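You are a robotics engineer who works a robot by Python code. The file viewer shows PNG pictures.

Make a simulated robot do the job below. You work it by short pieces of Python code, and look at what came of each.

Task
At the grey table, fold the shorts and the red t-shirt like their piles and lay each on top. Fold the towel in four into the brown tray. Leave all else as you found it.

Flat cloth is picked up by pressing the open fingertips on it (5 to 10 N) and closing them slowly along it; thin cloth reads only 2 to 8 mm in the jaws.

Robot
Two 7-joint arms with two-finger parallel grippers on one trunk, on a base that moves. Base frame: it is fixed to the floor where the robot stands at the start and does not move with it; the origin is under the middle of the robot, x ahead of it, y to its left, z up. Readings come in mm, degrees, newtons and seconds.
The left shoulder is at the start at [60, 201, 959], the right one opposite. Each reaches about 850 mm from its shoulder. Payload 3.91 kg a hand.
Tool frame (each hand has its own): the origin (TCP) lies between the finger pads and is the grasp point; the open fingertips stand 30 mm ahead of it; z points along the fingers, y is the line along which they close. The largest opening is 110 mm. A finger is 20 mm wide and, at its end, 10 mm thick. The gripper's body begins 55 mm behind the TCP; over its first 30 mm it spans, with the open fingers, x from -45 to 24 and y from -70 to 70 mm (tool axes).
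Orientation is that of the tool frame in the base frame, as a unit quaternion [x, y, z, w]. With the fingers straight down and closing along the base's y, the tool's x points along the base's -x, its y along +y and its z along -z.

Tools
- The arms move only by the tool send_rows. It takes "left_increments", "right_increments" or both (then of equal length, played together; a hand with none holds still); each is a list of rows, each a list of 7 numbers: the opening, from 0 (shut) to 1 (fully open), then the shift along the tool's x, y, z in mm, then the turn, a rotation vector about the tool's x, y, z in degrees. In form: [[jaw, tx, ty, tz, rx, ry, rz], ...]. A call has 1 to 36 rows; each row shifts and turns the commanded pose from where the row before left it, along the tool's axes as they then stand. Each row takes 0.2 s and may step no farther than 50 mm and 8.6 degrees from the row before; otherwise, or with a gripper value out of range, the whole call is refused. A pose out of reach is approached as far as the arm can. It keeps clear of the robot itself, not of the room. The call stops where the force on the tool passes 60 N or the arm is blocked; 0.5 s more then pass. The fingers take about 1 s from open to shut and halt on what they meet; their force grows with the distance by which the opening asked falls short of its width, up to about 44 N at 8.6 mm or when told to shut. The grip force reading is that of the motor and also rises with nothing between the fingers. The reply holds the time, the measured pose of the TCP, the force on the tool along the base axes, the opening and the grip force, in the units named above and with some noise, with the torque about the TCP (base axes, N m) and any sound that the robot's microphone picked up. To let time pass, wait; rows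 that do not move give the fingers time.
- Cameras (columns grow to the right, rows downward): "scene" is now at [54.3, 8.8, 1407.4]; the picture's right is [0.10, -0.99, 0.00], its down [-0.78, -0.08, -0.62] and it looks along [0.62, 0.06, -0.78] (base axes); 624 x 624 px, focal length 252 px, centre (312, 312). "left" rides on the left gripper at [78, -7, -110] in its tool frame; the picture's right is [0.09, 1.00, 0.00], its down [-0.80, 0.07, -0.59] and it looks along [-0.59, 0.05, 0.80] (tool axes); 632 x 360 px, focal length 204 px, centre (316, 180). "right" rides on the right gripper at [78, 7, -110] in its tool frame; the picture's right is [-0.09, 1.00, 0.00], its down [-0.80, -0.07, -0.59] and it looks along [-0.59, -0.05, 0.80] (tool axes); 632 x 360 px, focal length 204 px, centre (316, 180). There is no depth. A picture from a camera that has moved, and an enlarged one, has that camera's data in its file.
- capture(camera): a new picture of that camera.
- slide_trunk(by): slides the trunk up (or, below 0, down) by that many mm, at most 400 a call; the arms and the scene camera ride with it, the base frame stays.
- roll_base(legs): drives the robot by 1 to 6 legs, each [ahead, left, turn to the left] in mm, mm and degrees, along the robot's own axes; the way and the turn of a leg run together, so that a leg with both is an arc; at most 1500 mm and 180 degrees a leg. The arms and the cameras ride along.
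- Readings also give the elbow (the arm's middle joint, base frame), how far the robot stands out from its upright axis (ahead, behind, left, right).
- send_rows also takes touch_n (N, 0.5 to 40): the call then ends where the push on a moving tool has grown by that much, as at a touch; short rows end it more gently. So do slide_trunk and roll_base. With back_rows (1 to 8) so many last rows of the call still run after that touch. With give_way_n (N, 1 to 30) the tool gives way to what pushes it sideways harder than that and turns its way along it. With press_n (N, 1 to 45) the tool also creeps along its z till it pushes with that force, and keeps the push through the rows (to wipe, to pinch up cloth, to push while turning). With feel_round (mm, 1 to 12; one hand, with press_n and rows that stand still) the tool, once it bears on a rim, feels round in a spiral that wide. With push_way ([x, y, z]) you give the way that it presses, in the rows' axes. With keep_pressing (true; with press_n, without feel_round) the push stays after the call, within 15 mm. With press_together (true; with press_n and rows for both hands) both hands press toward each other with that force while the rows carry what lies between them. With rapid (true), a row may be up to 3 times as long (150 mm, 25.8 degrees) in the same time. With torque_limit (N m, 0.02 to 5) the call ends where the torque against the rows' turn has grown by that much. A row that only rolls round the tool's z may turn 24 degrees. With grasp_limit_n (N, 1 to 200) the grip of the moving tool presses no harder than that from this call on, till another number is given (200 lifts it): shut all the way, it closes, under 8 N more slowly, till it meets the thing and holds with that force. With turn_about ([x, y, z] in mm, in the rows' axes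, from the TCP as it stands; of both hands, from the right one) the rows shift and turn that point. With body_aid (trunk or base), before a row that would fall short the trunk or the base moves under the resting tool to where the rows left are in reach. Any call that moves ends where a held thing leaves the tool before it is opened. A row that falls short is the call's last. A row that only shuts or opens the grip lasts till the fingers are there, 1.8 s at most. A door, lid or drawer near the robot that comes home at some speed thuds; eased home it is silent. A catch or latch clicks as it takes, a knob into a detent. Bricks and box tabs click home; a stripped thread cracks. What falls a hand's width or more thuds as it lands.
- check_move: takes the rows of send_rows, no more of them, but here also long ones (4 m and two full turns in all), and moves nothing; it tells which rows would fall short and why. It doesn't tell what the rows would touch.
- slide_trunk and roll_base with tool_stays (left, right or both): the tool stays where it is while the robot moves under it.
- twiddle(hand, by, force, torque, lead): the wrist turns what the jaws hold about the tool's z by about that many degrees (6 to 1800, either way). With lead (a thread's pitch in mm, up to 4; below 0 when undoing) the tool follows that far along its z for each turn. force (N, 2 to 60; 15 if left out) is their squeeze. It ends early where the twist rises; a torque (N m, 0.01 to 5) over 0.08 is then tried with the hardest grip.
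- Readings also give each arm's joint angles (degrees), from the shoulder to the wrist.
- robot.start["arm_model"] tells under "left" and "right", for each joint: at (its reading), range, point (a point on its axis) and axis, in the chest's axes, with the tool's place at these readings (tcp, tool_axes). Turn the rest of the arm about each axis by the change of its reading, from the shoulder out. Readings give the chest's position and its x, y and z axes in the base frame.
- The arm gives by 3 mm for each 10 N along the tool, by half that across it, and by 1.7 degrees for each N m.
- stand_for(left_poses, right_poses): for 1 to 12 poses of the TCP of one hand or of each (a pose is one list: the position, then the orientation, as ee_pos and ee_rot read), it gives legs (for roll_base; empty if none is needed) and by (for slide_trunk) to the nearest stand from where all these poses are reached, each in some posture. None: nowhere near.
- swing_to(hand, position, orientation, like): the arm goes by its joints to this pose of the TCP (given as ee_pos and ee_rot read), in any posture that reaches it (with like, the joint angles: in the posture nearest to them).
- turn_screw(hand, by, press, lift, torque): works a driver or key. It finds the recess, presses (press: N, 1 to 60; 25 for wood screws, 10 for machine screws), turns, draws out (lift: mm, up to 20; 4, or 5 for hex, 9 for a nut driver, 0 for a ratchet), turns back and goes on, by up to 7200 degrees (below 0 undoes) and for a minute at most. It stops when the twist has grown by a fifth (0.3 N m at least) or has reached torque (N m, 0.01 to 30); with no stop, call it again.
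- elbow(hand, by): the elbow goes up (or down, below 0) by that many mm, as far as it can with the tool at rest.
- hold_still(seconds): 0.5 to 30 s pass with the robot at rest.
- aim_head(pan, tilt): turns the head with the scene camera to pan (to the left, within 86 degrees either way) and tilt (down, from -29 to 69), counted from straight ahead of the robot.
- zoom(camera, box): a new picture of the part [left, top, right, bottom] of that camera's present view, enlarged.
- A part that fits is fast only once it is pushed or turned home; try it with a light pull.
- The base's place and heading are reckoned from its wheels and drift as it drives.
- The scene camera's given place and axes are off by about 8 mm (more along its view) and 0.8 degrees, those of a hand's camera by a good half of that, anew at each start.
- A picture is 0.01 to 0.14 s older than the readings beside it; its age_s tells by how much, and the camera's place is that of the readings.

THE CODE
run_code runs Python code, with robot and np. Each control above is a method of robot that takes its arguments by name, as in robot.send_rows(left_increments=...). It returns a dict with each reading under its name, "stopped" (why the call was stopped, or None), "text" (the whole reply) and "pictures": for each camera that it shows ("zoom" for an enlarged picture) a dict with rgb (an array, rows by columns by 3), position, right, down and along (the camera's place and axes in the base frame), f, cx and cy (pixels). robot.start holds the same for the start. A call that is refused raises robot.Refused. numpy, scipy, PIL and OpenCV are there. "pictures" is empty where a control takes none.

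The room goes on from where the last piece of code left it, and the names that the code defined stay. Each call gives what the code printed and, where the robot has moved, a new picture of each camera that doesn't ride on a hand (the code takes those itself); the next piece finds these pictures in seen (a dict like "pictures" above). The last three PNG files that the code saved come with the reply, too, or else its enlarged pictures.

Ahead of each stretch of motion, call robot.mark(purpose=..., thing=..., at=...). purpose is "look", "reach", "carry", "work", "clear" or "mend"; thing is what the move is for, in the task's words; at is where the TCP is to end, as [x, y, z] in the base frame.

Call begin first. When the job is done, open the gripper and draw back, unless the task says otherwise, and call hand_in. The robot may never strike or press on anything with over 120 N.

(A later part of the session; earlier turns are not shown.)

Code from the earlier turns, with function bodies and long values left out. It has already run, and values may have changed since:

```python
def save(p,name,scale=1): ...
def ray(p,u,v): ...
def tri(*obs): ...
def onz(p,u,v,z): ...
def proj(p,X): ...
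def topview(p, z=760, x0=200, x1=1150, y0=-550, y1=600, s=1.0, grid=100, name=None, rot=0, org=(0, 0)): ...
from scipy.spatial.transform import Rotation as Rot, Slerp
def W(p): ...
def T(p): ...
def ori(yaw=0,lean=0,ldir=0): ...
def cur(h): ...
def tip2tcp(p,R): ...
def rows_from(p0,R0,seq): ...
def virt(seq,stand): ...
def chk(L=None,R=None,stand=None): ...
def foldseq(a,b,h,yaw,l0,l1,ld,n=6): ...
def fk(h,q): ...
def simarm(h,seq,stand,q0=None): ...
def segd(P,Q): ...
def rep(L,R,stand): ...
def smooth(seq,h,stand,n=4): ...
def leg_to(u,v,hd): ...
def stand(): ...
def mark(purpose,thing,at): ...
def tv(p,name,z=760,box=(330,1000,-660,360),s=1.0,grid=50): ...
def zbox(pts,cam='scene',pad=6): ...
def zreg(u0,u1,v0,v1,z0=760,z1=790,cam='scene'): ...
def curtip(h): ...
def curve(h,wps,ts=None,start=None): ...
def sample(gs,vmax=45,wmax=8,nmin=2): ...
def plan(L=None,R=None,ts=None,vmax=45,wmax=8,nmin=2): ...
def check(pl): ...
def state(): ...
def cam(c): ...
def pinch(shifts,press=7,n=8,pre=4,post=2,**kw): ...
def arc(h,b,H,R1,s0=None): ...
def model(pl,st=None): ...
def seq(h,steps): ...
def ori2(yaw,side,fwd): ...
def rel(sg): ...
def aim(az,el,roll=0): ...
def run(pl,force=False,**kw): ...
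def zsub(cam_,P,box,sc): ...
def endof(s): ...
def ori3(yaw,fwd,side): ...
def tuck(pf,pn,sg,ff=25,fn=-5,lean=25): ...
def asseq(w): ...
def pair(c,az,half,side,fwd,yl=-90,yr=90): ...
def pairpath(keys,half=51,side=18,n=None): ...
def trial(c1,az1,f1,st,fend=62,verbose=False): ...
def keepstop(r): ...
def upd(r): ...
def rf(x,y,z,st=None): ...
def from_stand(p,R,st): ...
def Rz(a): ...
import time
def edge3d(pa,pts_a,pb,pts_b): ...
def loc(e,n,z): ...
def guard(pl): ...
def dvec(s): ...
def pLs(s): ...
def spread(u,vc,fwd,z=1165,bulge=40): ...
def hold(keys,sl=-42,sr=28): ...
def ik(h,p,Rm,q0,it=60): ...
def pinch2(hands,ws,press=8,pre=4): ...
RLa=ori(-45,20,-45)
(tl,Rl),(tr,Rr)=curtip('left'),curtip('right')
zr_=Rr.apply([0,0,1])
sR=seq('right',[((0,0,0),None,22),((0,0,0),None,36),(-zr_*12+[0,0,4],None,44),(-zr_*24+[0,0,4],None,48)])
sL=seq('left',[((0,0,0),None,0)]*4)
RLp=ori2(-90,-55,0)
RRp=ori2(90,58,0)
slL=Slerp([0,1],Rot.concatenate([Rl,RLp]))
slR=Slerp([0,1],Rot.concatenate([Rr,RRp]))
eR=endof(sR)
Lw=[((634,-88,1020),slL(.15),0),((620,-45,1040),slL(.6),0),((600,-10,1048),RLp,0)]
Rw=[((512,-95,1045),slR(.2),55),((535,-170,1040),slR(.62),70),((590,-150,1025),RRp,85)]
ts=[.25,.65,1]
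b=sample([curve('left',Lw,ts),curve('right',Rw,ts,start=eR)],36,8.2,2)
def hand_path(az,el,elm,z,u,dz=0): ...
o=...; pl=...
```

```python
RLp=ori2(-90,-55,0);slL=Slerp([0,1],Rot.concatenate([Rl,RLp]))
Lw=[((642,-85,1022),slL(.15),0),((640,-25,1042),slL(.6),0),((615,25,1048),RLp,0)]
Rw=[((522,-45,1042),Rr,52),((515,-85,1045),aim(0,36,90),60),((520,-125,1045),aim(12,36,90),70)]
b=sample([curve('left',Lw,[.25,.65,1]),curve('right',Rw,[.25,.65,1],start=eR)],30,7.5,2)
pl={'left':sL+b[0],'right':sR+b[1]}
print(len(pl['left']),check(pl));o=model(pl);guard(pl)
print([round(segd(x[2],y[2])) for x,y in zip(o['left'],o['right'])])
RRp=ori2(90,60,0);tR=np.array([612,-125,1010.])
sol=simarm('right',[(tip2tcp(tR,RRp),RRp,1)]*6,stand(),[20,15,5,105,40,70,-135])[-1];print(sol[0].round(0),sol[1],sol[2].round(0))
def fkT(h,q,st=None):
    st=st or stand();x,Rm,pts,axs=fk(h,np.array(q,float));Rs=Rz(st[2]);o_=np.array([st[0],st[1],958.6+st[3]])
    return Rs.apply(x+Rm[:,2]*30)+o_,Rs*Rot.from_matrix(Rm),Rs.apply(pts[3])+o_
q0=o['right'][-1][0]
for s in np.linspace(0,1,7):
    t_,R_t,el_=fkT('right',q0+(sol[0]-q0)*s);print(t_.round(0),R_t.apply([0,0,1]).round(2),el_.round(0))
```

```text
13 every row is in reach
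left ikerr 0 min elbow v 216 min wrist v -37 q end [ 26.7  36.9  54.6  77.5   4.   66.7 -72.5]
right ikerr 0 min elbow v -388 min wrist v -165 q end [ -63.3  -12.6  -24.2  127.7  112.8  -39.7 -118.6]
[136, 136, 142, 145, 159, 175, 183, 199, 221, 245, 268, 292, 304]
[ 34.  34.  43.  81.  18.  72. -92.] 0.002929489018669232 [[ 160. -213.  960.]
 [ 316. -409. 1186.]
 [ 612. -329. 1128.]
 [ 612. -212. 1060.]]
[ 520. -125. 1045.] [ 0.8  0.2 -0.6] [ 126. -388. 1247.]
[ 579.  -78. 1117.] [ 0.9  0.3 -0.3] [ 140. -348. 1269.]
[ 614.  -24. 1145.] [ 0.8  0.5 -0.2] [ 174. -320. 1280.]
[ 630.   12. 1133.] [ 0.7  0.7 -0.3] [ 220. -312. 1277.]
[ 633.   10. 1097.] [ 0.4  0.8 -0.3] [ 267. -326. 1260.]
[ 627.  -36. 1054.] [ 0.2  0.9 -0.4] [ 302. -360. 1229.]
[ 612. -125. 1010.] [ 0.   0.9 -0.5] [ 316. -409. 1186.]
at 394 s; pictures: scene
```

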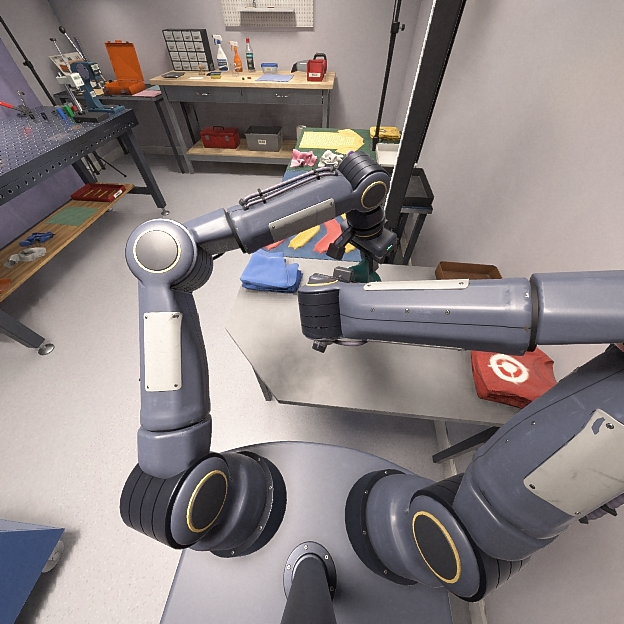

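```python
def hp2(u1,z1,el1):
    Lw=[((645,-70,1028),slL(.2),0),((640,-10,1044),slL(.6),0),((620,30,1048),slL(.95),0),((615,30,1048),RLp,0),((615,30,1048),RLp,0)]
    Rw=[((530,-50,1036),Rr,52),((555,-105,1010),aim(-4,32,90),60),((u1,-135,z1),aim(22,el1,90),68),((u1-12,-128,z1+20),aim(60,el1,90),78),((615,-112,1005),aim(90,30,90),85)]
    ts=[.14,.32,.52,.77,1]
    b=sample([curve('left',Lw,ts),curve('right',Rw,ts,start=eR)],34,8.2,2)
    return {'left':sL+b[0],'right':sR+b[1]}
for a in [(660,955,24),(680,950,20),(650,940,18)]:
    pl=hp2(*a);print(a,len(pl['left']),check(pl)[:110]);o=model(pl)
    print('   ',[tuple(int(v) for v in y[0][[1,4,5]].round()) for y in o['right'][4::2]],o['right'][-1][2][1].round(0))
```

```text
(660, 955, 24) 22 every row is in reach
left ikerr 0 min elbow v 216 min wrist v -37 q end [ 29.2  38.5  59.   77.4   0.5  67.2 -70.5]
right ikerr 0 min elbow v -485 min wrist v -323 q end [ 41.8  42.8  62.6  81.1   2.2  67.7 -80.5]
    [(16, 105, -69), (10, 101, -61), (6, 87, -44), (11, 52, -27), (21, 9, -19), (32, -16, 1), (43, -12, 23), (45, -4, 44), (42, 3, 64)] [ 330. -442. 1140.]
(680, 950, 20) 23 every row is in reach
left ikerr 0 min elbow v 216 min wrist v -37 q end [ 27.   36.4  54.   77.4   4.7  67.3 -73.4]
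right ikerr 0 min elbow v -506 min wrist v -327 q end [ 44.4  47.2  70.5  81.1  -5.5  67.8 -74.9]
    [(16, 105, -69), (10, 101, -61), (6, 88, -45), (11, 51, -29), (21, 10, -26), (31, -25, -12), (51, -38, 15), (58, -27, 37), (53, -15, 56), (47, -5, 68)] [ 336. -455. 1116.]
(650, 940, 18) 22 every row is in reach
left ikerr 0 min elbow v 216 min wrist v -37 q end [ 29.2  38.5  59.   77.4   0.5  67.2 -70.5]
right ikerr 0 min elbow v -523 min wrist v -329 q end [ 46.2  52.   77.9  81.1 -13.6  68.7 -69.1]
    [(16, 105, -69), (10, 101, -61), (6, 85, -44), (12, 37, -32), (23, -11, -31), (36, -45, -9), (62, -46, 25), (62, -31, 46), (55, -19, 65)] [ 343. -465. 1089.]
at 394 s; pictures: scene
```

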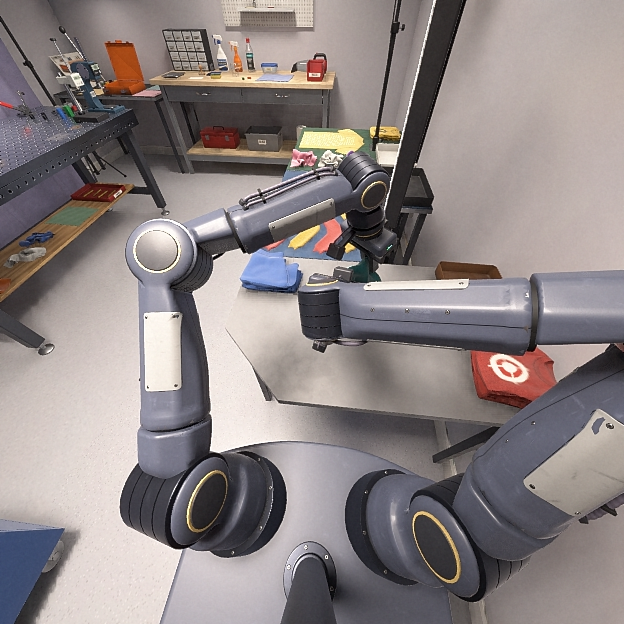

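```python
pl=hp2(660,957,25);o=model(pl)
mark('reach','towel',(615,-40,1010))
run(pl);time.sleep(.8)
p=zreg(520,700,-80,130,790,1060,'scene'); save(p,'z.png',1.5)
zr=robot.zoom(camera='right',box=[170,0,470,215])['pictures']['zoom'];save(zr,'zr.png',2)
zl=robot.zoom(camera='left',box=[170,0,470,215])['pictures']['zoom'];save(zl,'zl.png',2)
```

```text
left ikerr 0 min elbow v 216 min wrist v -37 q end [ 29.2  38.4  58.9  77.4   0.6  67.2 -70.5]
right ikerr 0 min elbow v -482 min wrist v -322 q end [ 41.7  42.7  62.5  81.1   2.3  67.7 -80.6]
["left joints allow a turn about the tool's z of: [140.0, -260.0]", "right joints allow a turn about the tool's z of: [280.0, -130.0]", 'stops so far: 2']
left tip [ 616.8   29.4 1048.8] dir [-0.0, -0.82, -0.57] w 9.6 gf 42.0 F [ 0.8 -0.5  0.2] elbow [ 404.6  410.  1050. ] q [35.6, 61.9, 96.5, 77.8, -39.2, 75.6, -44.0]
right tip [ 614.  -112.9 1005.7] dir [0.0, 0.86, -0.5] w 85.0 gf 0.1 F [0.1 1.3 0.5] elbow [ 342.3 -468.3 1084. ] q [48.1, 52.8, 81.1, 82.4, -15.9, 68.9, -67.3]
t 399.9 stand [101.6, -10.9, -0.1, 1.3]
at 401 s; pictures: scene, z.png, zr.png, zl.png
```

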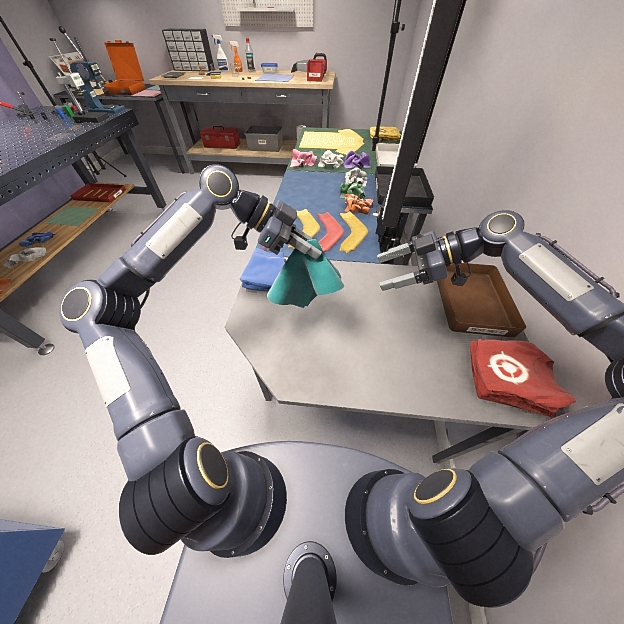

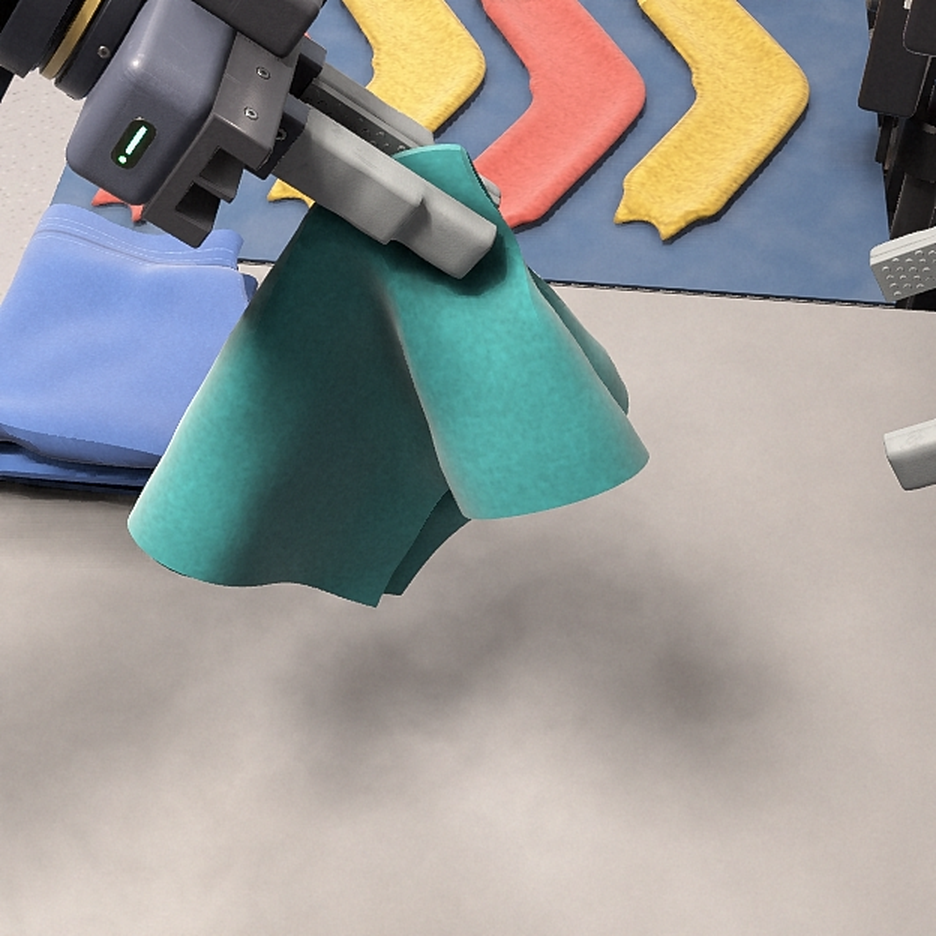

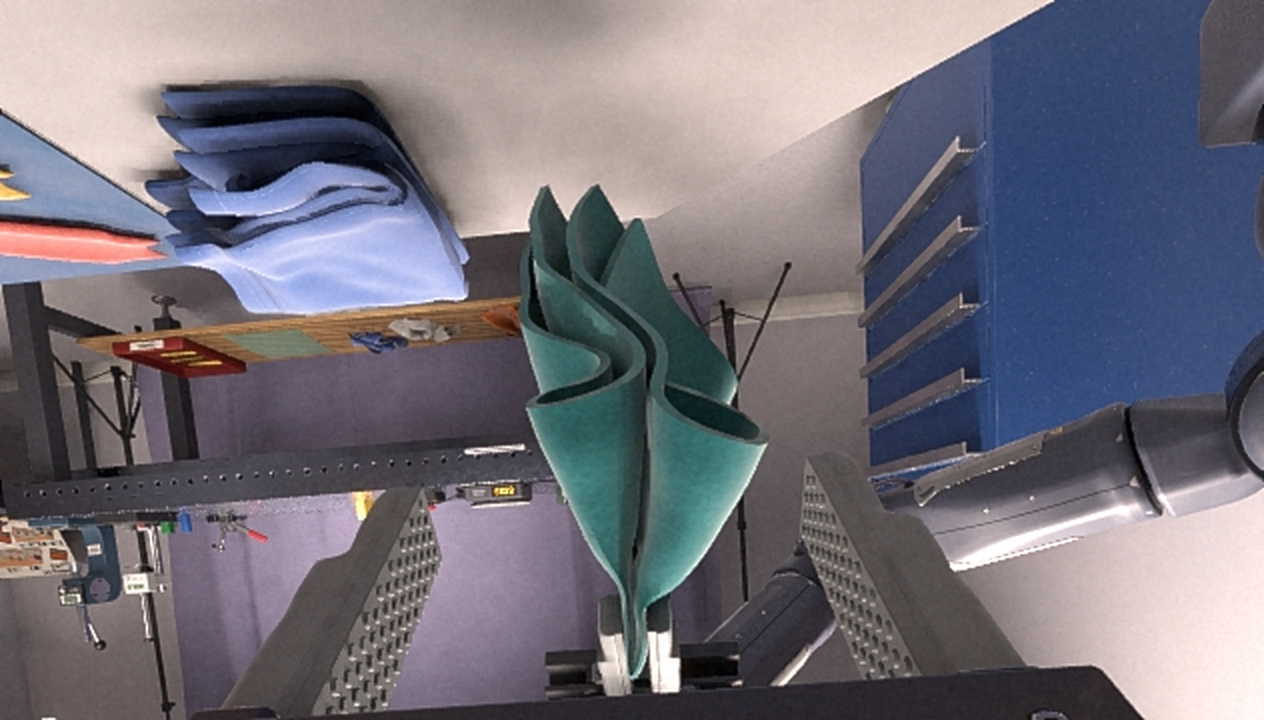

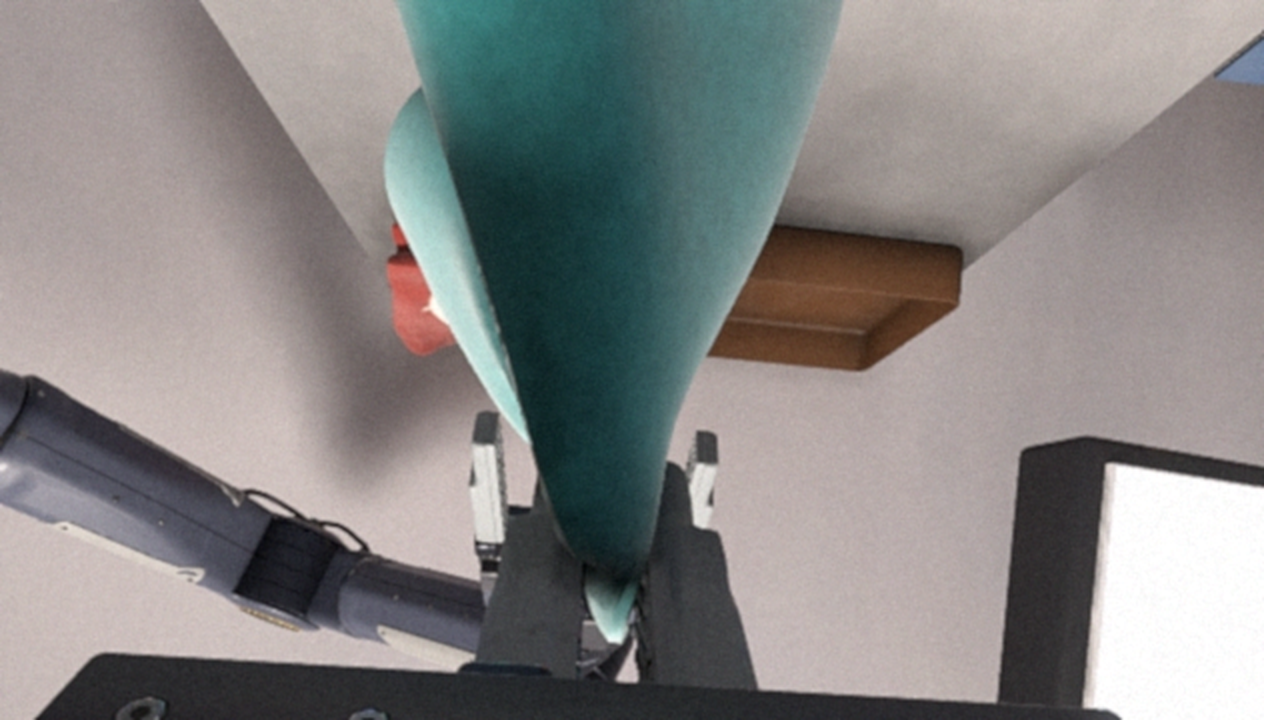

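```python
for nm,o in dict(a=((p,648/1.5,457/1.5),(zr,766/2,443/2)),b=((p,470/1.5,518/1.5),(zr,766/2,443/2)),far=((p,628/1.5,405/1.5),(zr,528/2,408/2)),kink=((p,463/1.5,146/1.5),(zr,634/2,678/2)),ridge_end=((p,130/1.5,525/1.5),(zr,738/2,385/2)),corner=((p,376/1.5,605/1.5),(zr,637/2,220/2))).items():
    x,e=tri(*o);print(nm,T(x).round(0),e)
loop=np.array([(665,385),(657,405),(685,428),(725,440),(766,443),(745,412),(705,395),(665,385)])/2
print(edge3d(p,np.array([(648,457),(615,490),(560,510),(500,518),(468,517)])/1.5,zr,loop).round(0))
p2=zreg(560,680,-50,60,900,1060,'scene'); save(p2,'z.png',1.3)
z2=robot.zoom(camera='right',box=[260,80,380,200])['pictures']['zoom'];save(z2,'zr.png',2)
```

```text
a [570. -35. 987.] [5.6, 5.6]
b [555.  26. 976.] [1.2, 1.2]
far [642. -28. 959.] [6.7, 6.7]
kink [ 620.   36. 1078.] [1.2, 1.2]
ridge_end [558. 149. 937.] [11.4, 11.4]
corner [603.  67. 864.] [0.5, 0.5]
[[600. -36. 964.]
 [566. -23. 981.]
 [568.  -5. 968.]
 [565.  16. 965.]
 [560.  27. 968.]]
at 401 s; pictures: z.png, zr.png
```

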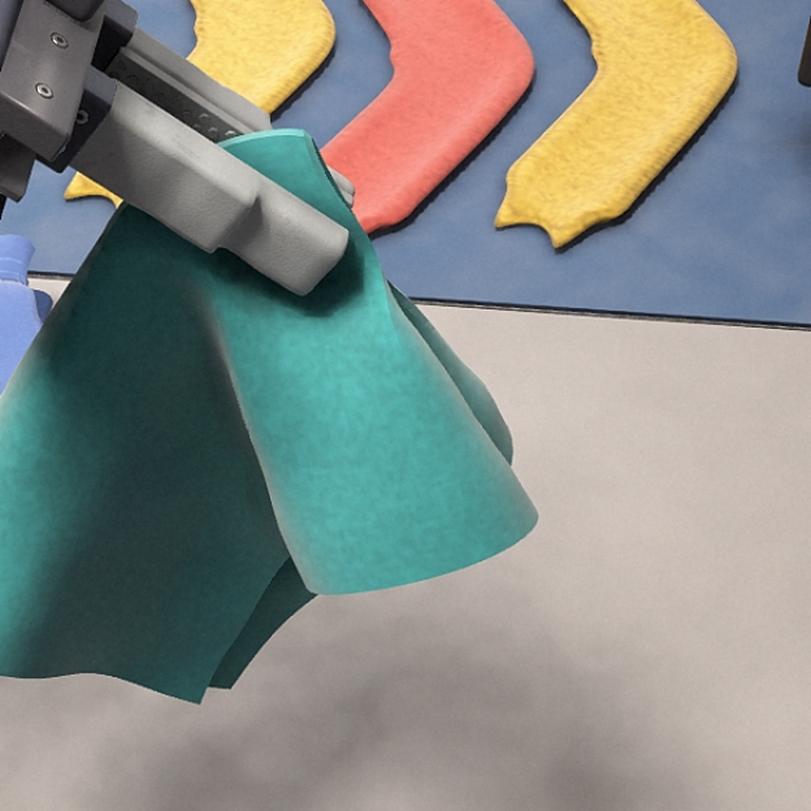

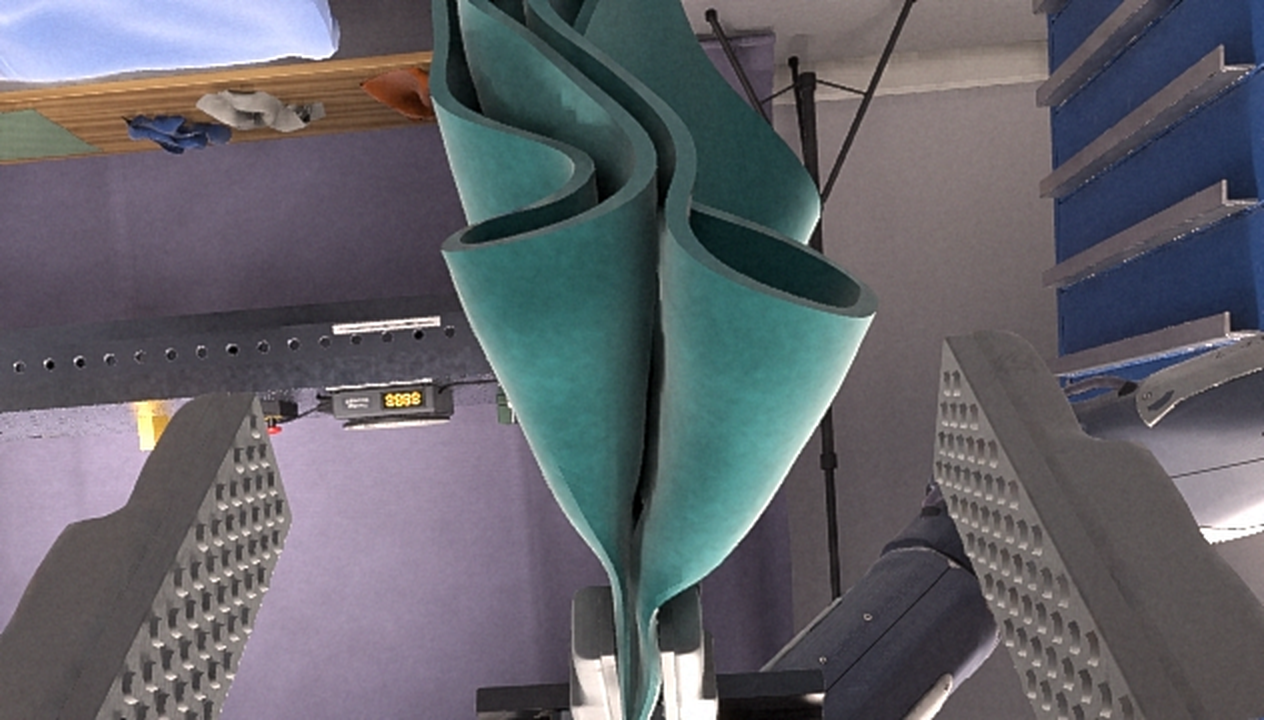

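```python
Rc=aim(88,32,90);dc=Rc.apply([0,0,1]);tg=np.array([610,36,999.])
pl=plan(R=[(tg-dc*70,Rc,92),(tg,Rc,88)],vmax=30);print(check(pl));o=model(pl)
run(pl,quiet=True)
s=seq('right',[((0,0,0),None,60),((0,0,0),None,38),((1,0,0),None,25),(-dc*4,None,25),(-dc*6,None,25),(-dc*6,None,25)])
run({'right':s})
p2=zreg(560,680,-50,90,880,1060,'scene'); save(p2,'z.png',1.3)
z2=robot.zoom(camera='right',box=[220,20,420,215])['pictures']['zoom'];save(z2,'zr.png',2)
```

```text
every row is in reach
right ikerr 0 min elbow v -458 min wrist v -303 q end [ 19.1  42.1  51.2  86.2   4.5  48.7 -71.8]
["right joints allow a turn about the tool's z of: [270.0, -140.0]", 'stops so far: 2']
["right joints allow a turn about the tool's z of: [270.0, -140.0]", 'stops so far: 2']
left tip [ 616.7   29.4 1048.2] dir [-0.0, -0.82, -0.57] w 9.6 gf 41.9 F [ 0.4 -0.8  0.3] elbow [ 404.6  410.  1049. ] q [35.6, 61.9, 96.5, 77.9, -39.1, 75.6, -43.9]
right tip [ 610.7   23.  1006.9] dir [0.03, 0.85, -0.53] w 23.8 gf 0.0 F [0.2 0.9 0.2] elbow [ 392.2 -406.2 1111. ] q [29.9, 51.6, 73.3, 86.5, -19.8, 52.7, -54.6]
t 410.0 stand [101.6, -10.9, -0.1, 0.6]
at 411 s; pictures: scene, z.png, zr.png
```

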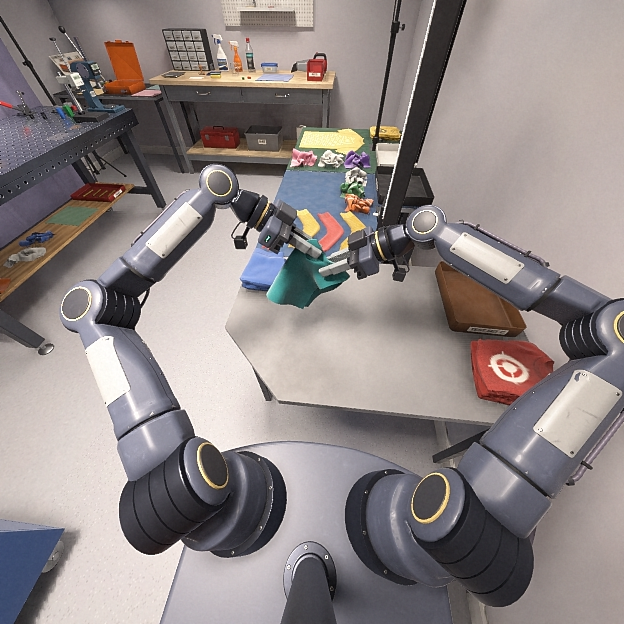

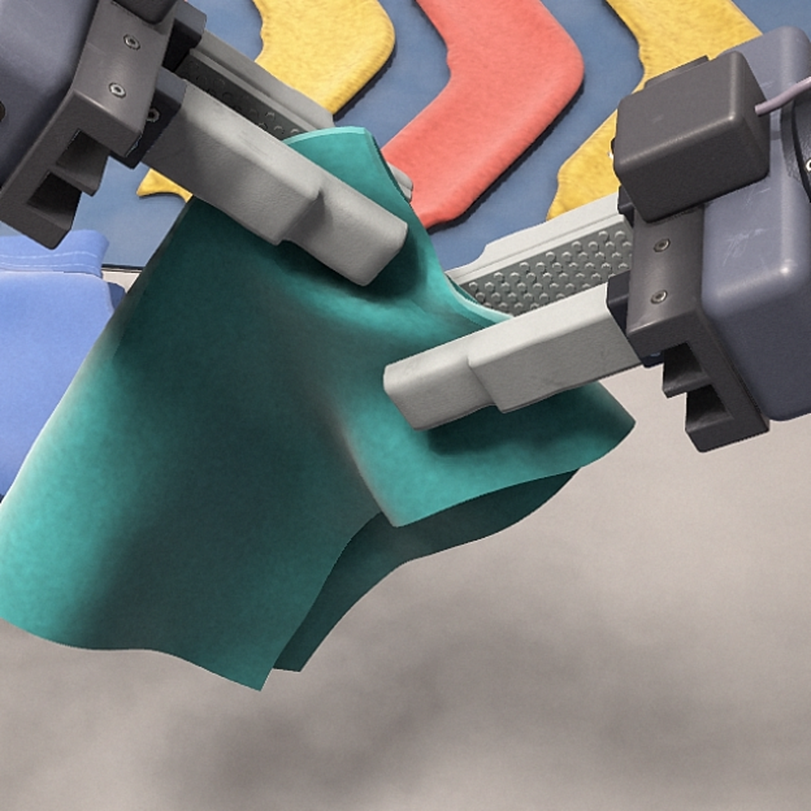

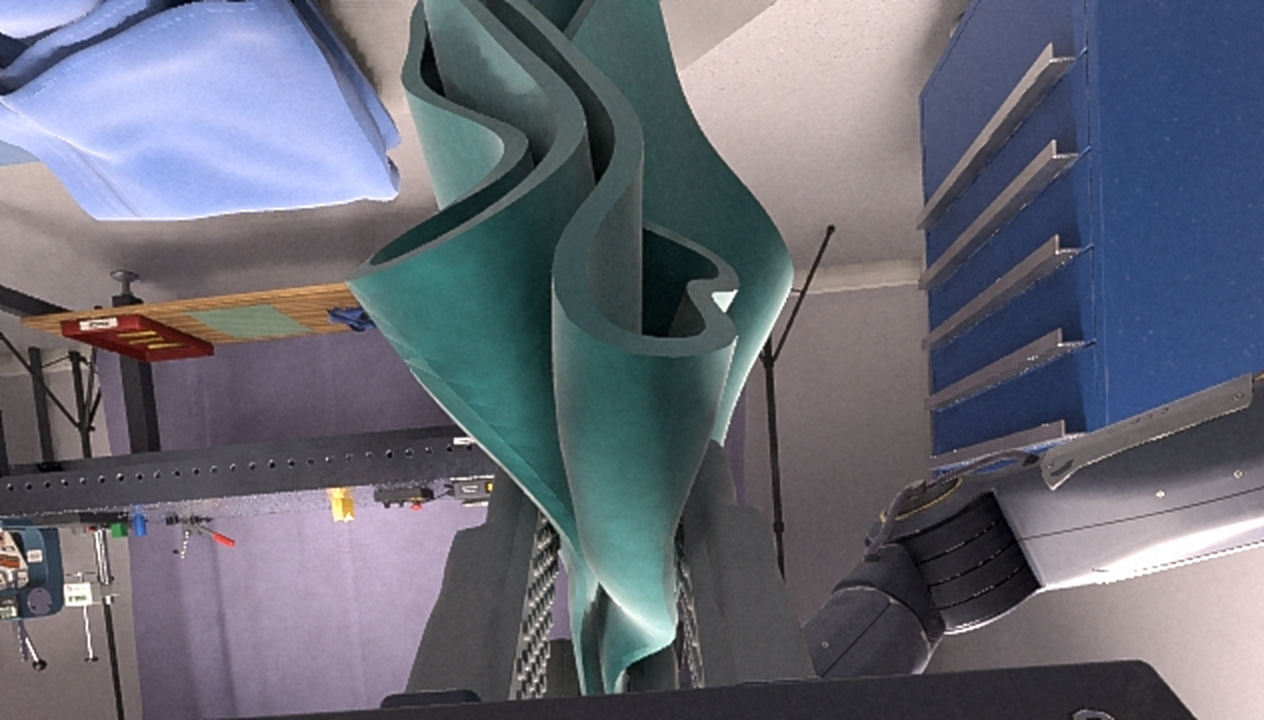

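```python
run({'right':seq('right',[((0,0,0),None,0)]*2)},force=True)
z2=robot.zoom(camera='right',box=[220,20,420,215])['pictures']['zoom'];save(z2,'zr.png',2)
p2=zreg(560,680,-50,90,880,1060,'scene'); save(p2,'z.png',1.3)
```

```text
["right joints allow a turn about the tool's z of: [270.0, -140.0]", 'stops so far: 2']
left tip [ 615.8   29.3 1048.4] dir [-0.01, -0.82, -0.57] w 9.6 gf 41.8 F [-2.  -0.3  0.7] elbow [ 404.6  410.  1049. ] q [35.5, 61.9, 96.5, 77.8, -38.9, 75.8, -43.9]
right tip [ 612.2   23.3 1007.2] dir [0.03, 0.85, -0.53] w 9.6 gf 43.7 F [3.  1.3 0.6] elbow [ 391.3 -405.8 1112. ] q [29.8, 51.5, 73.1, 86.4, -19.8, 52.4, -54.2]
t 412.1 stand [101.6, -10.9, -0.1, 0.6]
at 413 s; pictures: scene, zr.png, z.png
```

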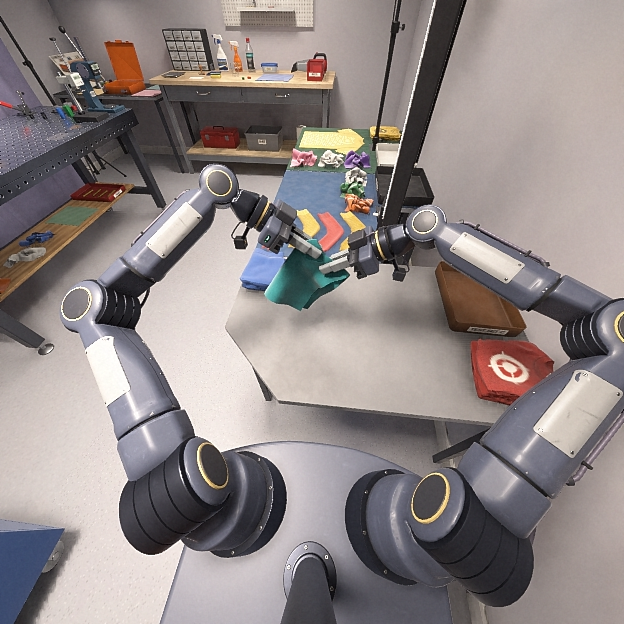

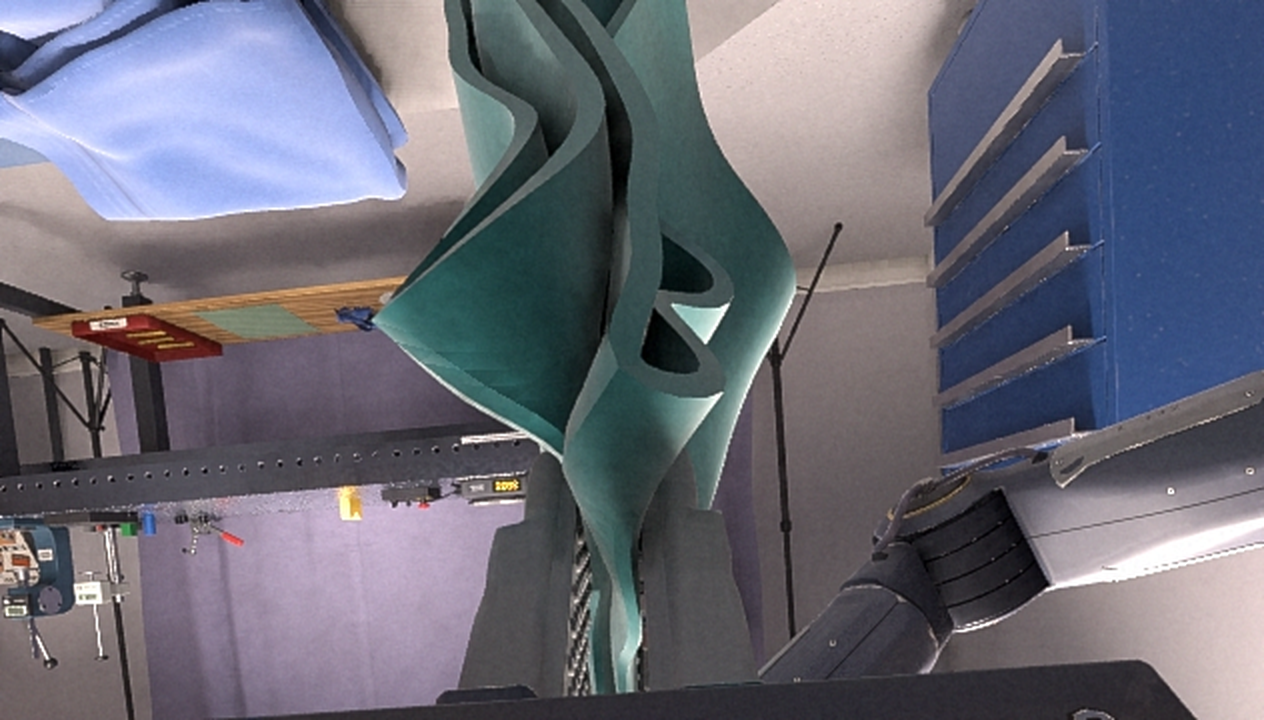

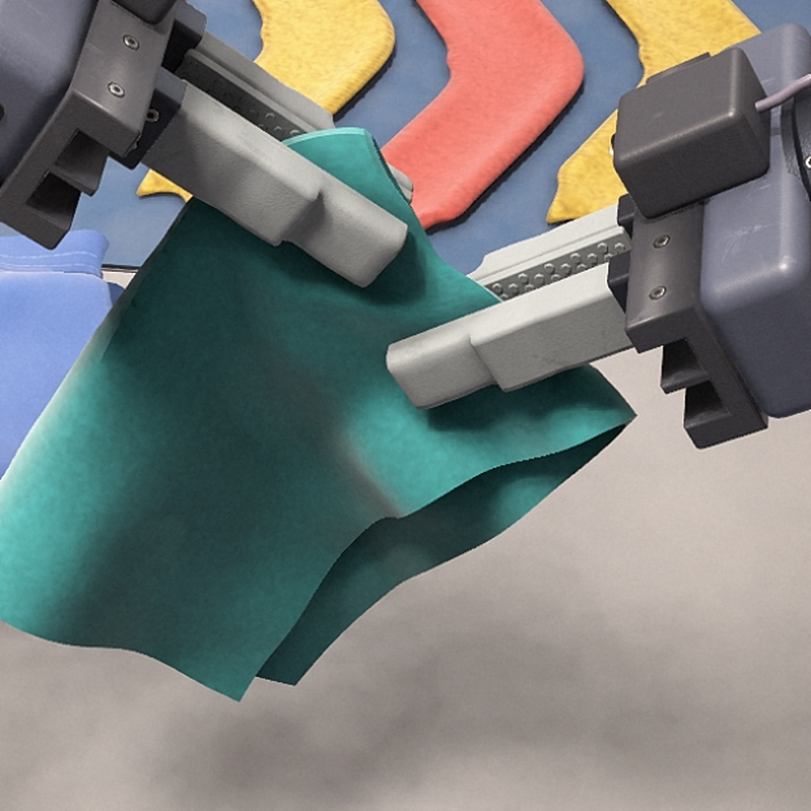

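```python
(tl,Rl),(tr,Rr)=curtip('left'),curtip('right');zl_=Rl.apply([0,0,1])
sL=seq('left',[((0,0,0),None,24),((0,0,0),None,38),(-zl_*12+[0,0,5],None,44),(-zl_*22+[0,0,8],None,48)]);sR=seq('right',[((0,0,0),None,0)]*4)
eL=endof(sL)
RRh=ori2(90,12,18);slR=Slerp([0,1],Rot.concatenate([Rr,RRh]))
Lw=[((605,105,1095),ori(-85,48,-85),55),((560,170,1060),ori(-55,30,-70),65),((510,210,1000),ori(-20,10,-45),70)]
Rw=[((614,-15,1012),slR(.2),0),((650,-180,1025),slR(.7),0),((705,-350,1030),RRh,0)]
ts=[.18,.6,1]
b=sample([curve('left',Lw,ts,start=eL),curve('right',Rw,ts)],32,7.5,2)
pl={'left':sL+b[0],'right':sR+b[1]}
print(len(pl['left']),check(pl));o=model(pl)
mark('carry','towel',(690,-484,815))
run(pl);time.sleep(.8)
p=zreg(640,780,-460,-240,800,1050,'scene'); save(p,'z.png',1.5)
zr=robot.zoom(camera='right',box=[150,0,490,215])['pictures']['zoom'];save(zr,'zr.png',2)
```

```text
18 every row is in reach
left ikerr 0 min elbow v 311 min wrist v 223 q end [ 16.2   3.6  25.8  98.8 -16.1  73.6  -7.6]
right ikerr 0 min elbow v -400 min wrist v -399 q end [ 19.6  31.6  21.4  51.4 -17.5  80.7 -97.9]
["left joints allow a turn about the tool's z of: [210.0, -170.0]", "right joints allow a turn about the tool's z of: [270.0, -90.0]", 'stops so far: 2']
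left tip [ 511.1  210.2 1000.4] dir [0.13, -0.12, -0.98] w 70.8 gf 0.0 F [ 0.5 -0.3  0.3] elbow [ 214.3  403.7 1218. ] q [64.5, 21.0, 92.5, 99.4, -36.5, 82.6, 11.9]
right tip [ 706.7 -349.  1029. ] dir [0.3, 0.22, -0.93] w 9.3 gf 42.7 F [ 0.5 -0.2 -0.2] elbow [ 336.8 -419.  1160. ] q [36.1, 39.6, 61.9, 51.3, -44.8, 88.1, -87.2]
t 418.5 stand [101.6, -10.9, -0.1, 0.2]
at 420 s; pictures: scene, z.png, zr.png
```

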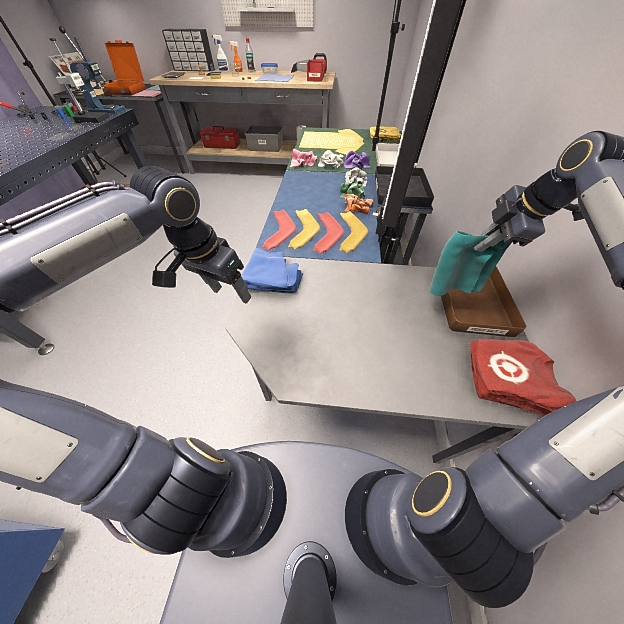

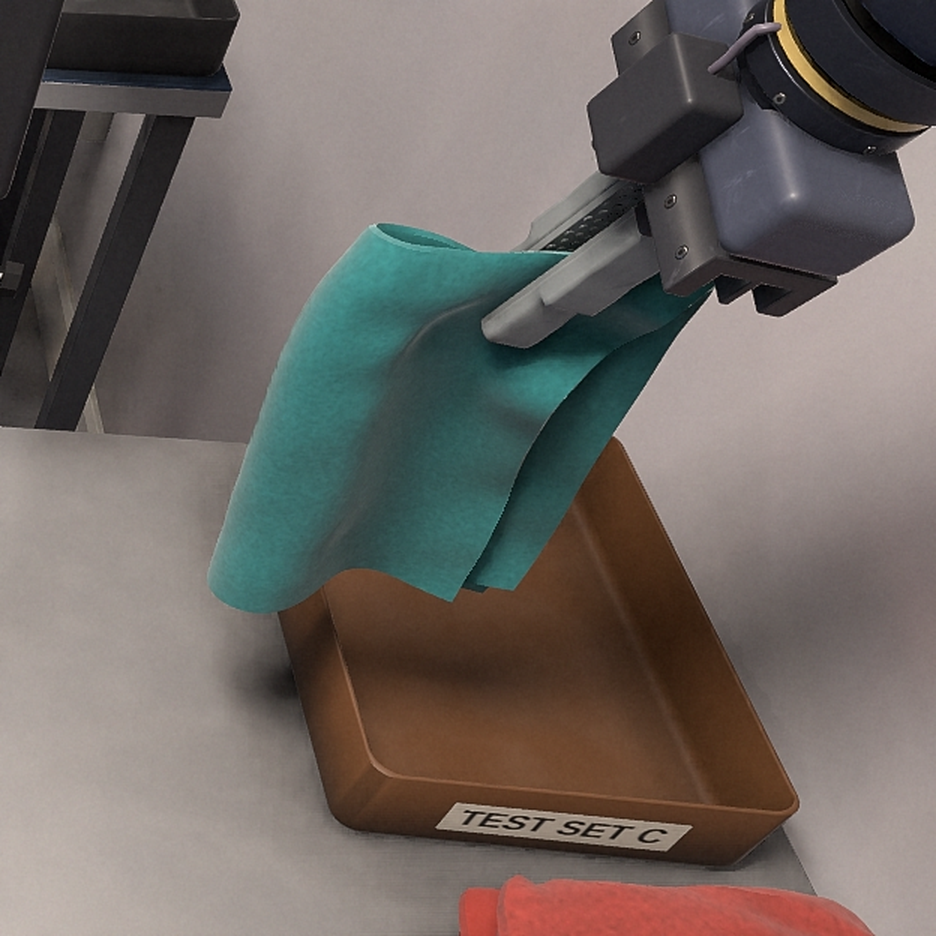

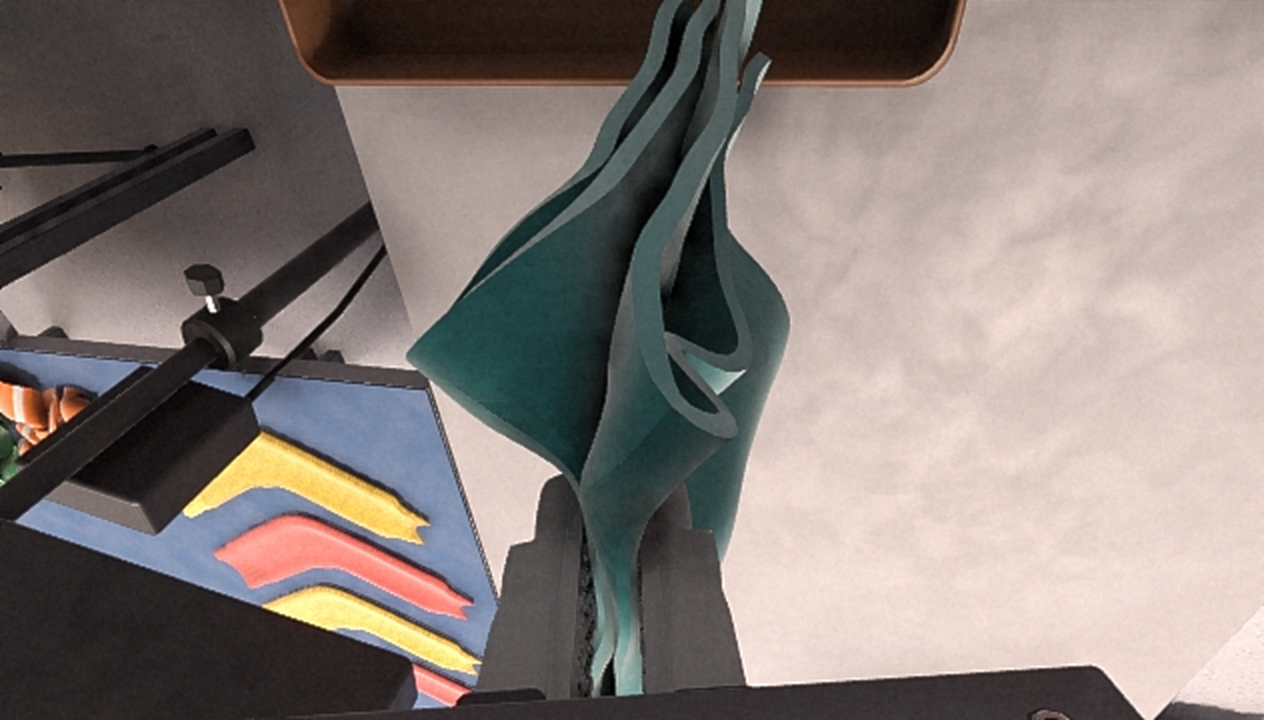

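```python
tr,Rr=curtip('right')
x,e=tri((p,453/1.5,600/1.5),(zr,765/2,58/2));print('outer corner',(T(x)-tr).round(0),e)
x,e=tri((p,255/1.5,612/1.5),(zr,790/2,320/2));print('ridge bulge',(T(x)-tr).round(0),e)
for nm,(a,b) in dict(ridge_bottom=(208,578),inner=(515,588),kink=(375,225),tube_end=(712,290)).items():
    o_,d_=ray(p,a/1.5,b/1.5);o_=T(o_);d_=T(o_*0+d_)-T(np.zeros(3));t_=(tr[0]+(0 if nm!='tube_end' else -20)-o_[0])/d_[0];print(nm,(o_+t_*d_-tr).round(0))
HR=cam('right');save(HR,'r.png',2)
tv(HR,'t.png',807,box=(600,960,-640,-340),s=2.6,grid=20)
```

```text
outer corner [  -7.  -55. -158.] [1.6, 1.6]
ridge bulge [ -21.   35. -165.] [1.7, 1.7]
ridge_bottom [   0.   55. -163.]
inner [   0.  -85. -156.]
kink [ 0. 61. 33.]
tube_end [-20. -60.  26.]
at 420 s; pictures: r.png, t.png
```

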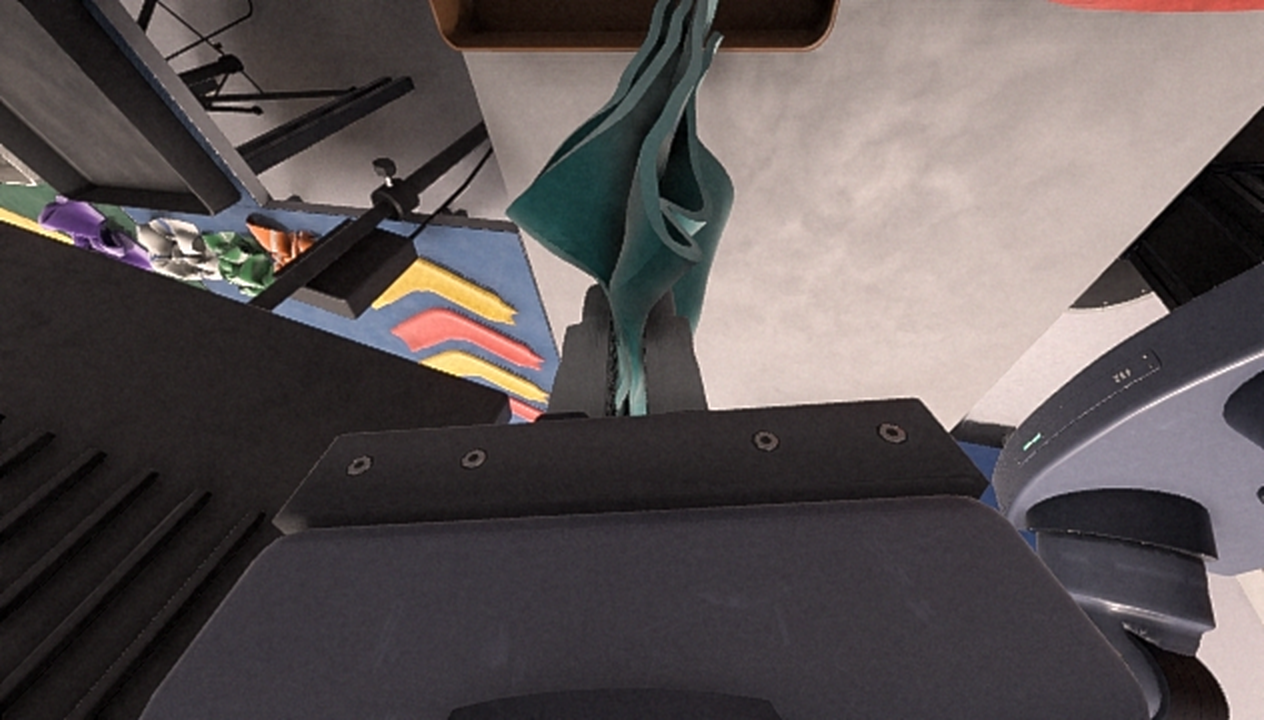

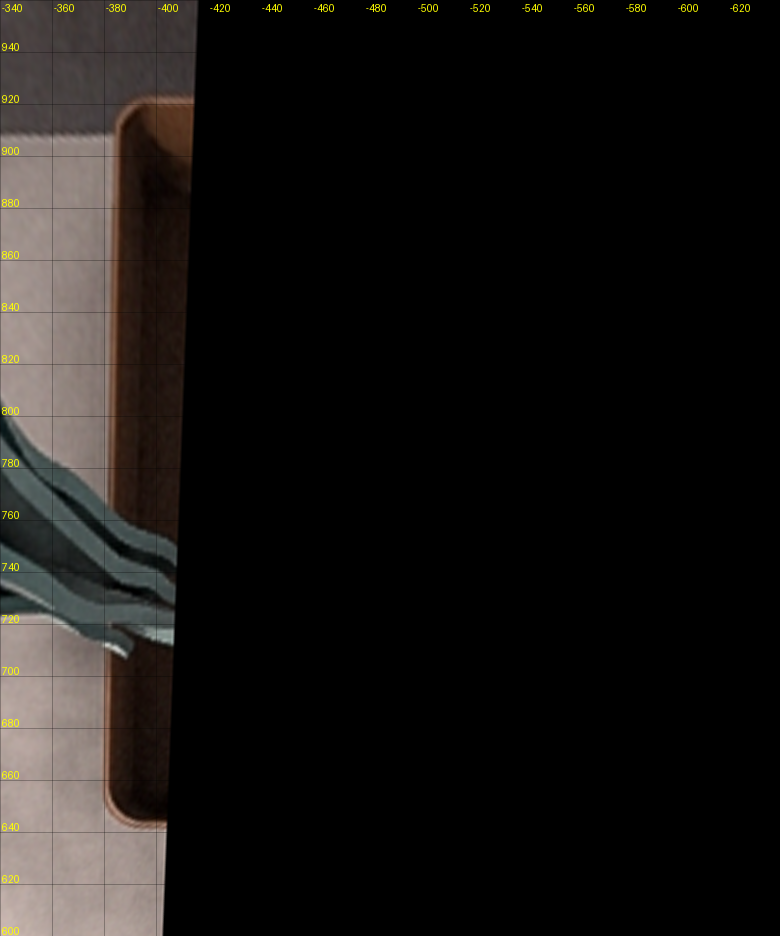

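```python
pl=plan(R=[((785,-445,1015),ori2(90,9,40),0),((838,-468,980),ori2(90,7,52),0),((850,-469,948),ori2(90,6,54),0)],vmax=26,wmax=6);print(len(pl['right']),check(pl));o=model(pl)
run(pl);time.sleep(.6)
p=zreg(760,920,-580,-380,760,980,'scene'); save(p,'z.png',1.5)
HR=cam('right');save(HR,'r.png',2)
```

```text
10 every row is in reach
right ikerr 0 min elbow v -470 min wrist v -497 q end [  46.8   55.8   63.8   50.4  -53.5   40.5 -103.9]
["right joints allow a turn about the tool's z of: [320.0, -70.0]", 'stops so far: 2']
left tip [ 511.1  209.9 1000.5] dir [0.13, -0.12, -0.98] w 70.8 gf 0.1 F [ 0.6 -0.4  0.5] elbow [ 214.3  403.7 1219. ] q [64.6, 21.0, 92.5, 99.6, -36.5, 82.4, 11.9]
right tip [ 850.2 -469.   948.5] dir [0.8, 0.11, -0.59] w 9.3 gf 42.7 F [0.6 0.1 0.4] elbow [ 348.2 -469.6 1069. ] q [48.0, 55.4, 64.7, 51.3, -53.5, 40.6, -104.1]
t 422.8 stand [101.6, -10.9, -0.1, 1.3]
at 424 s; pictures: scene, z.png, r.png
```

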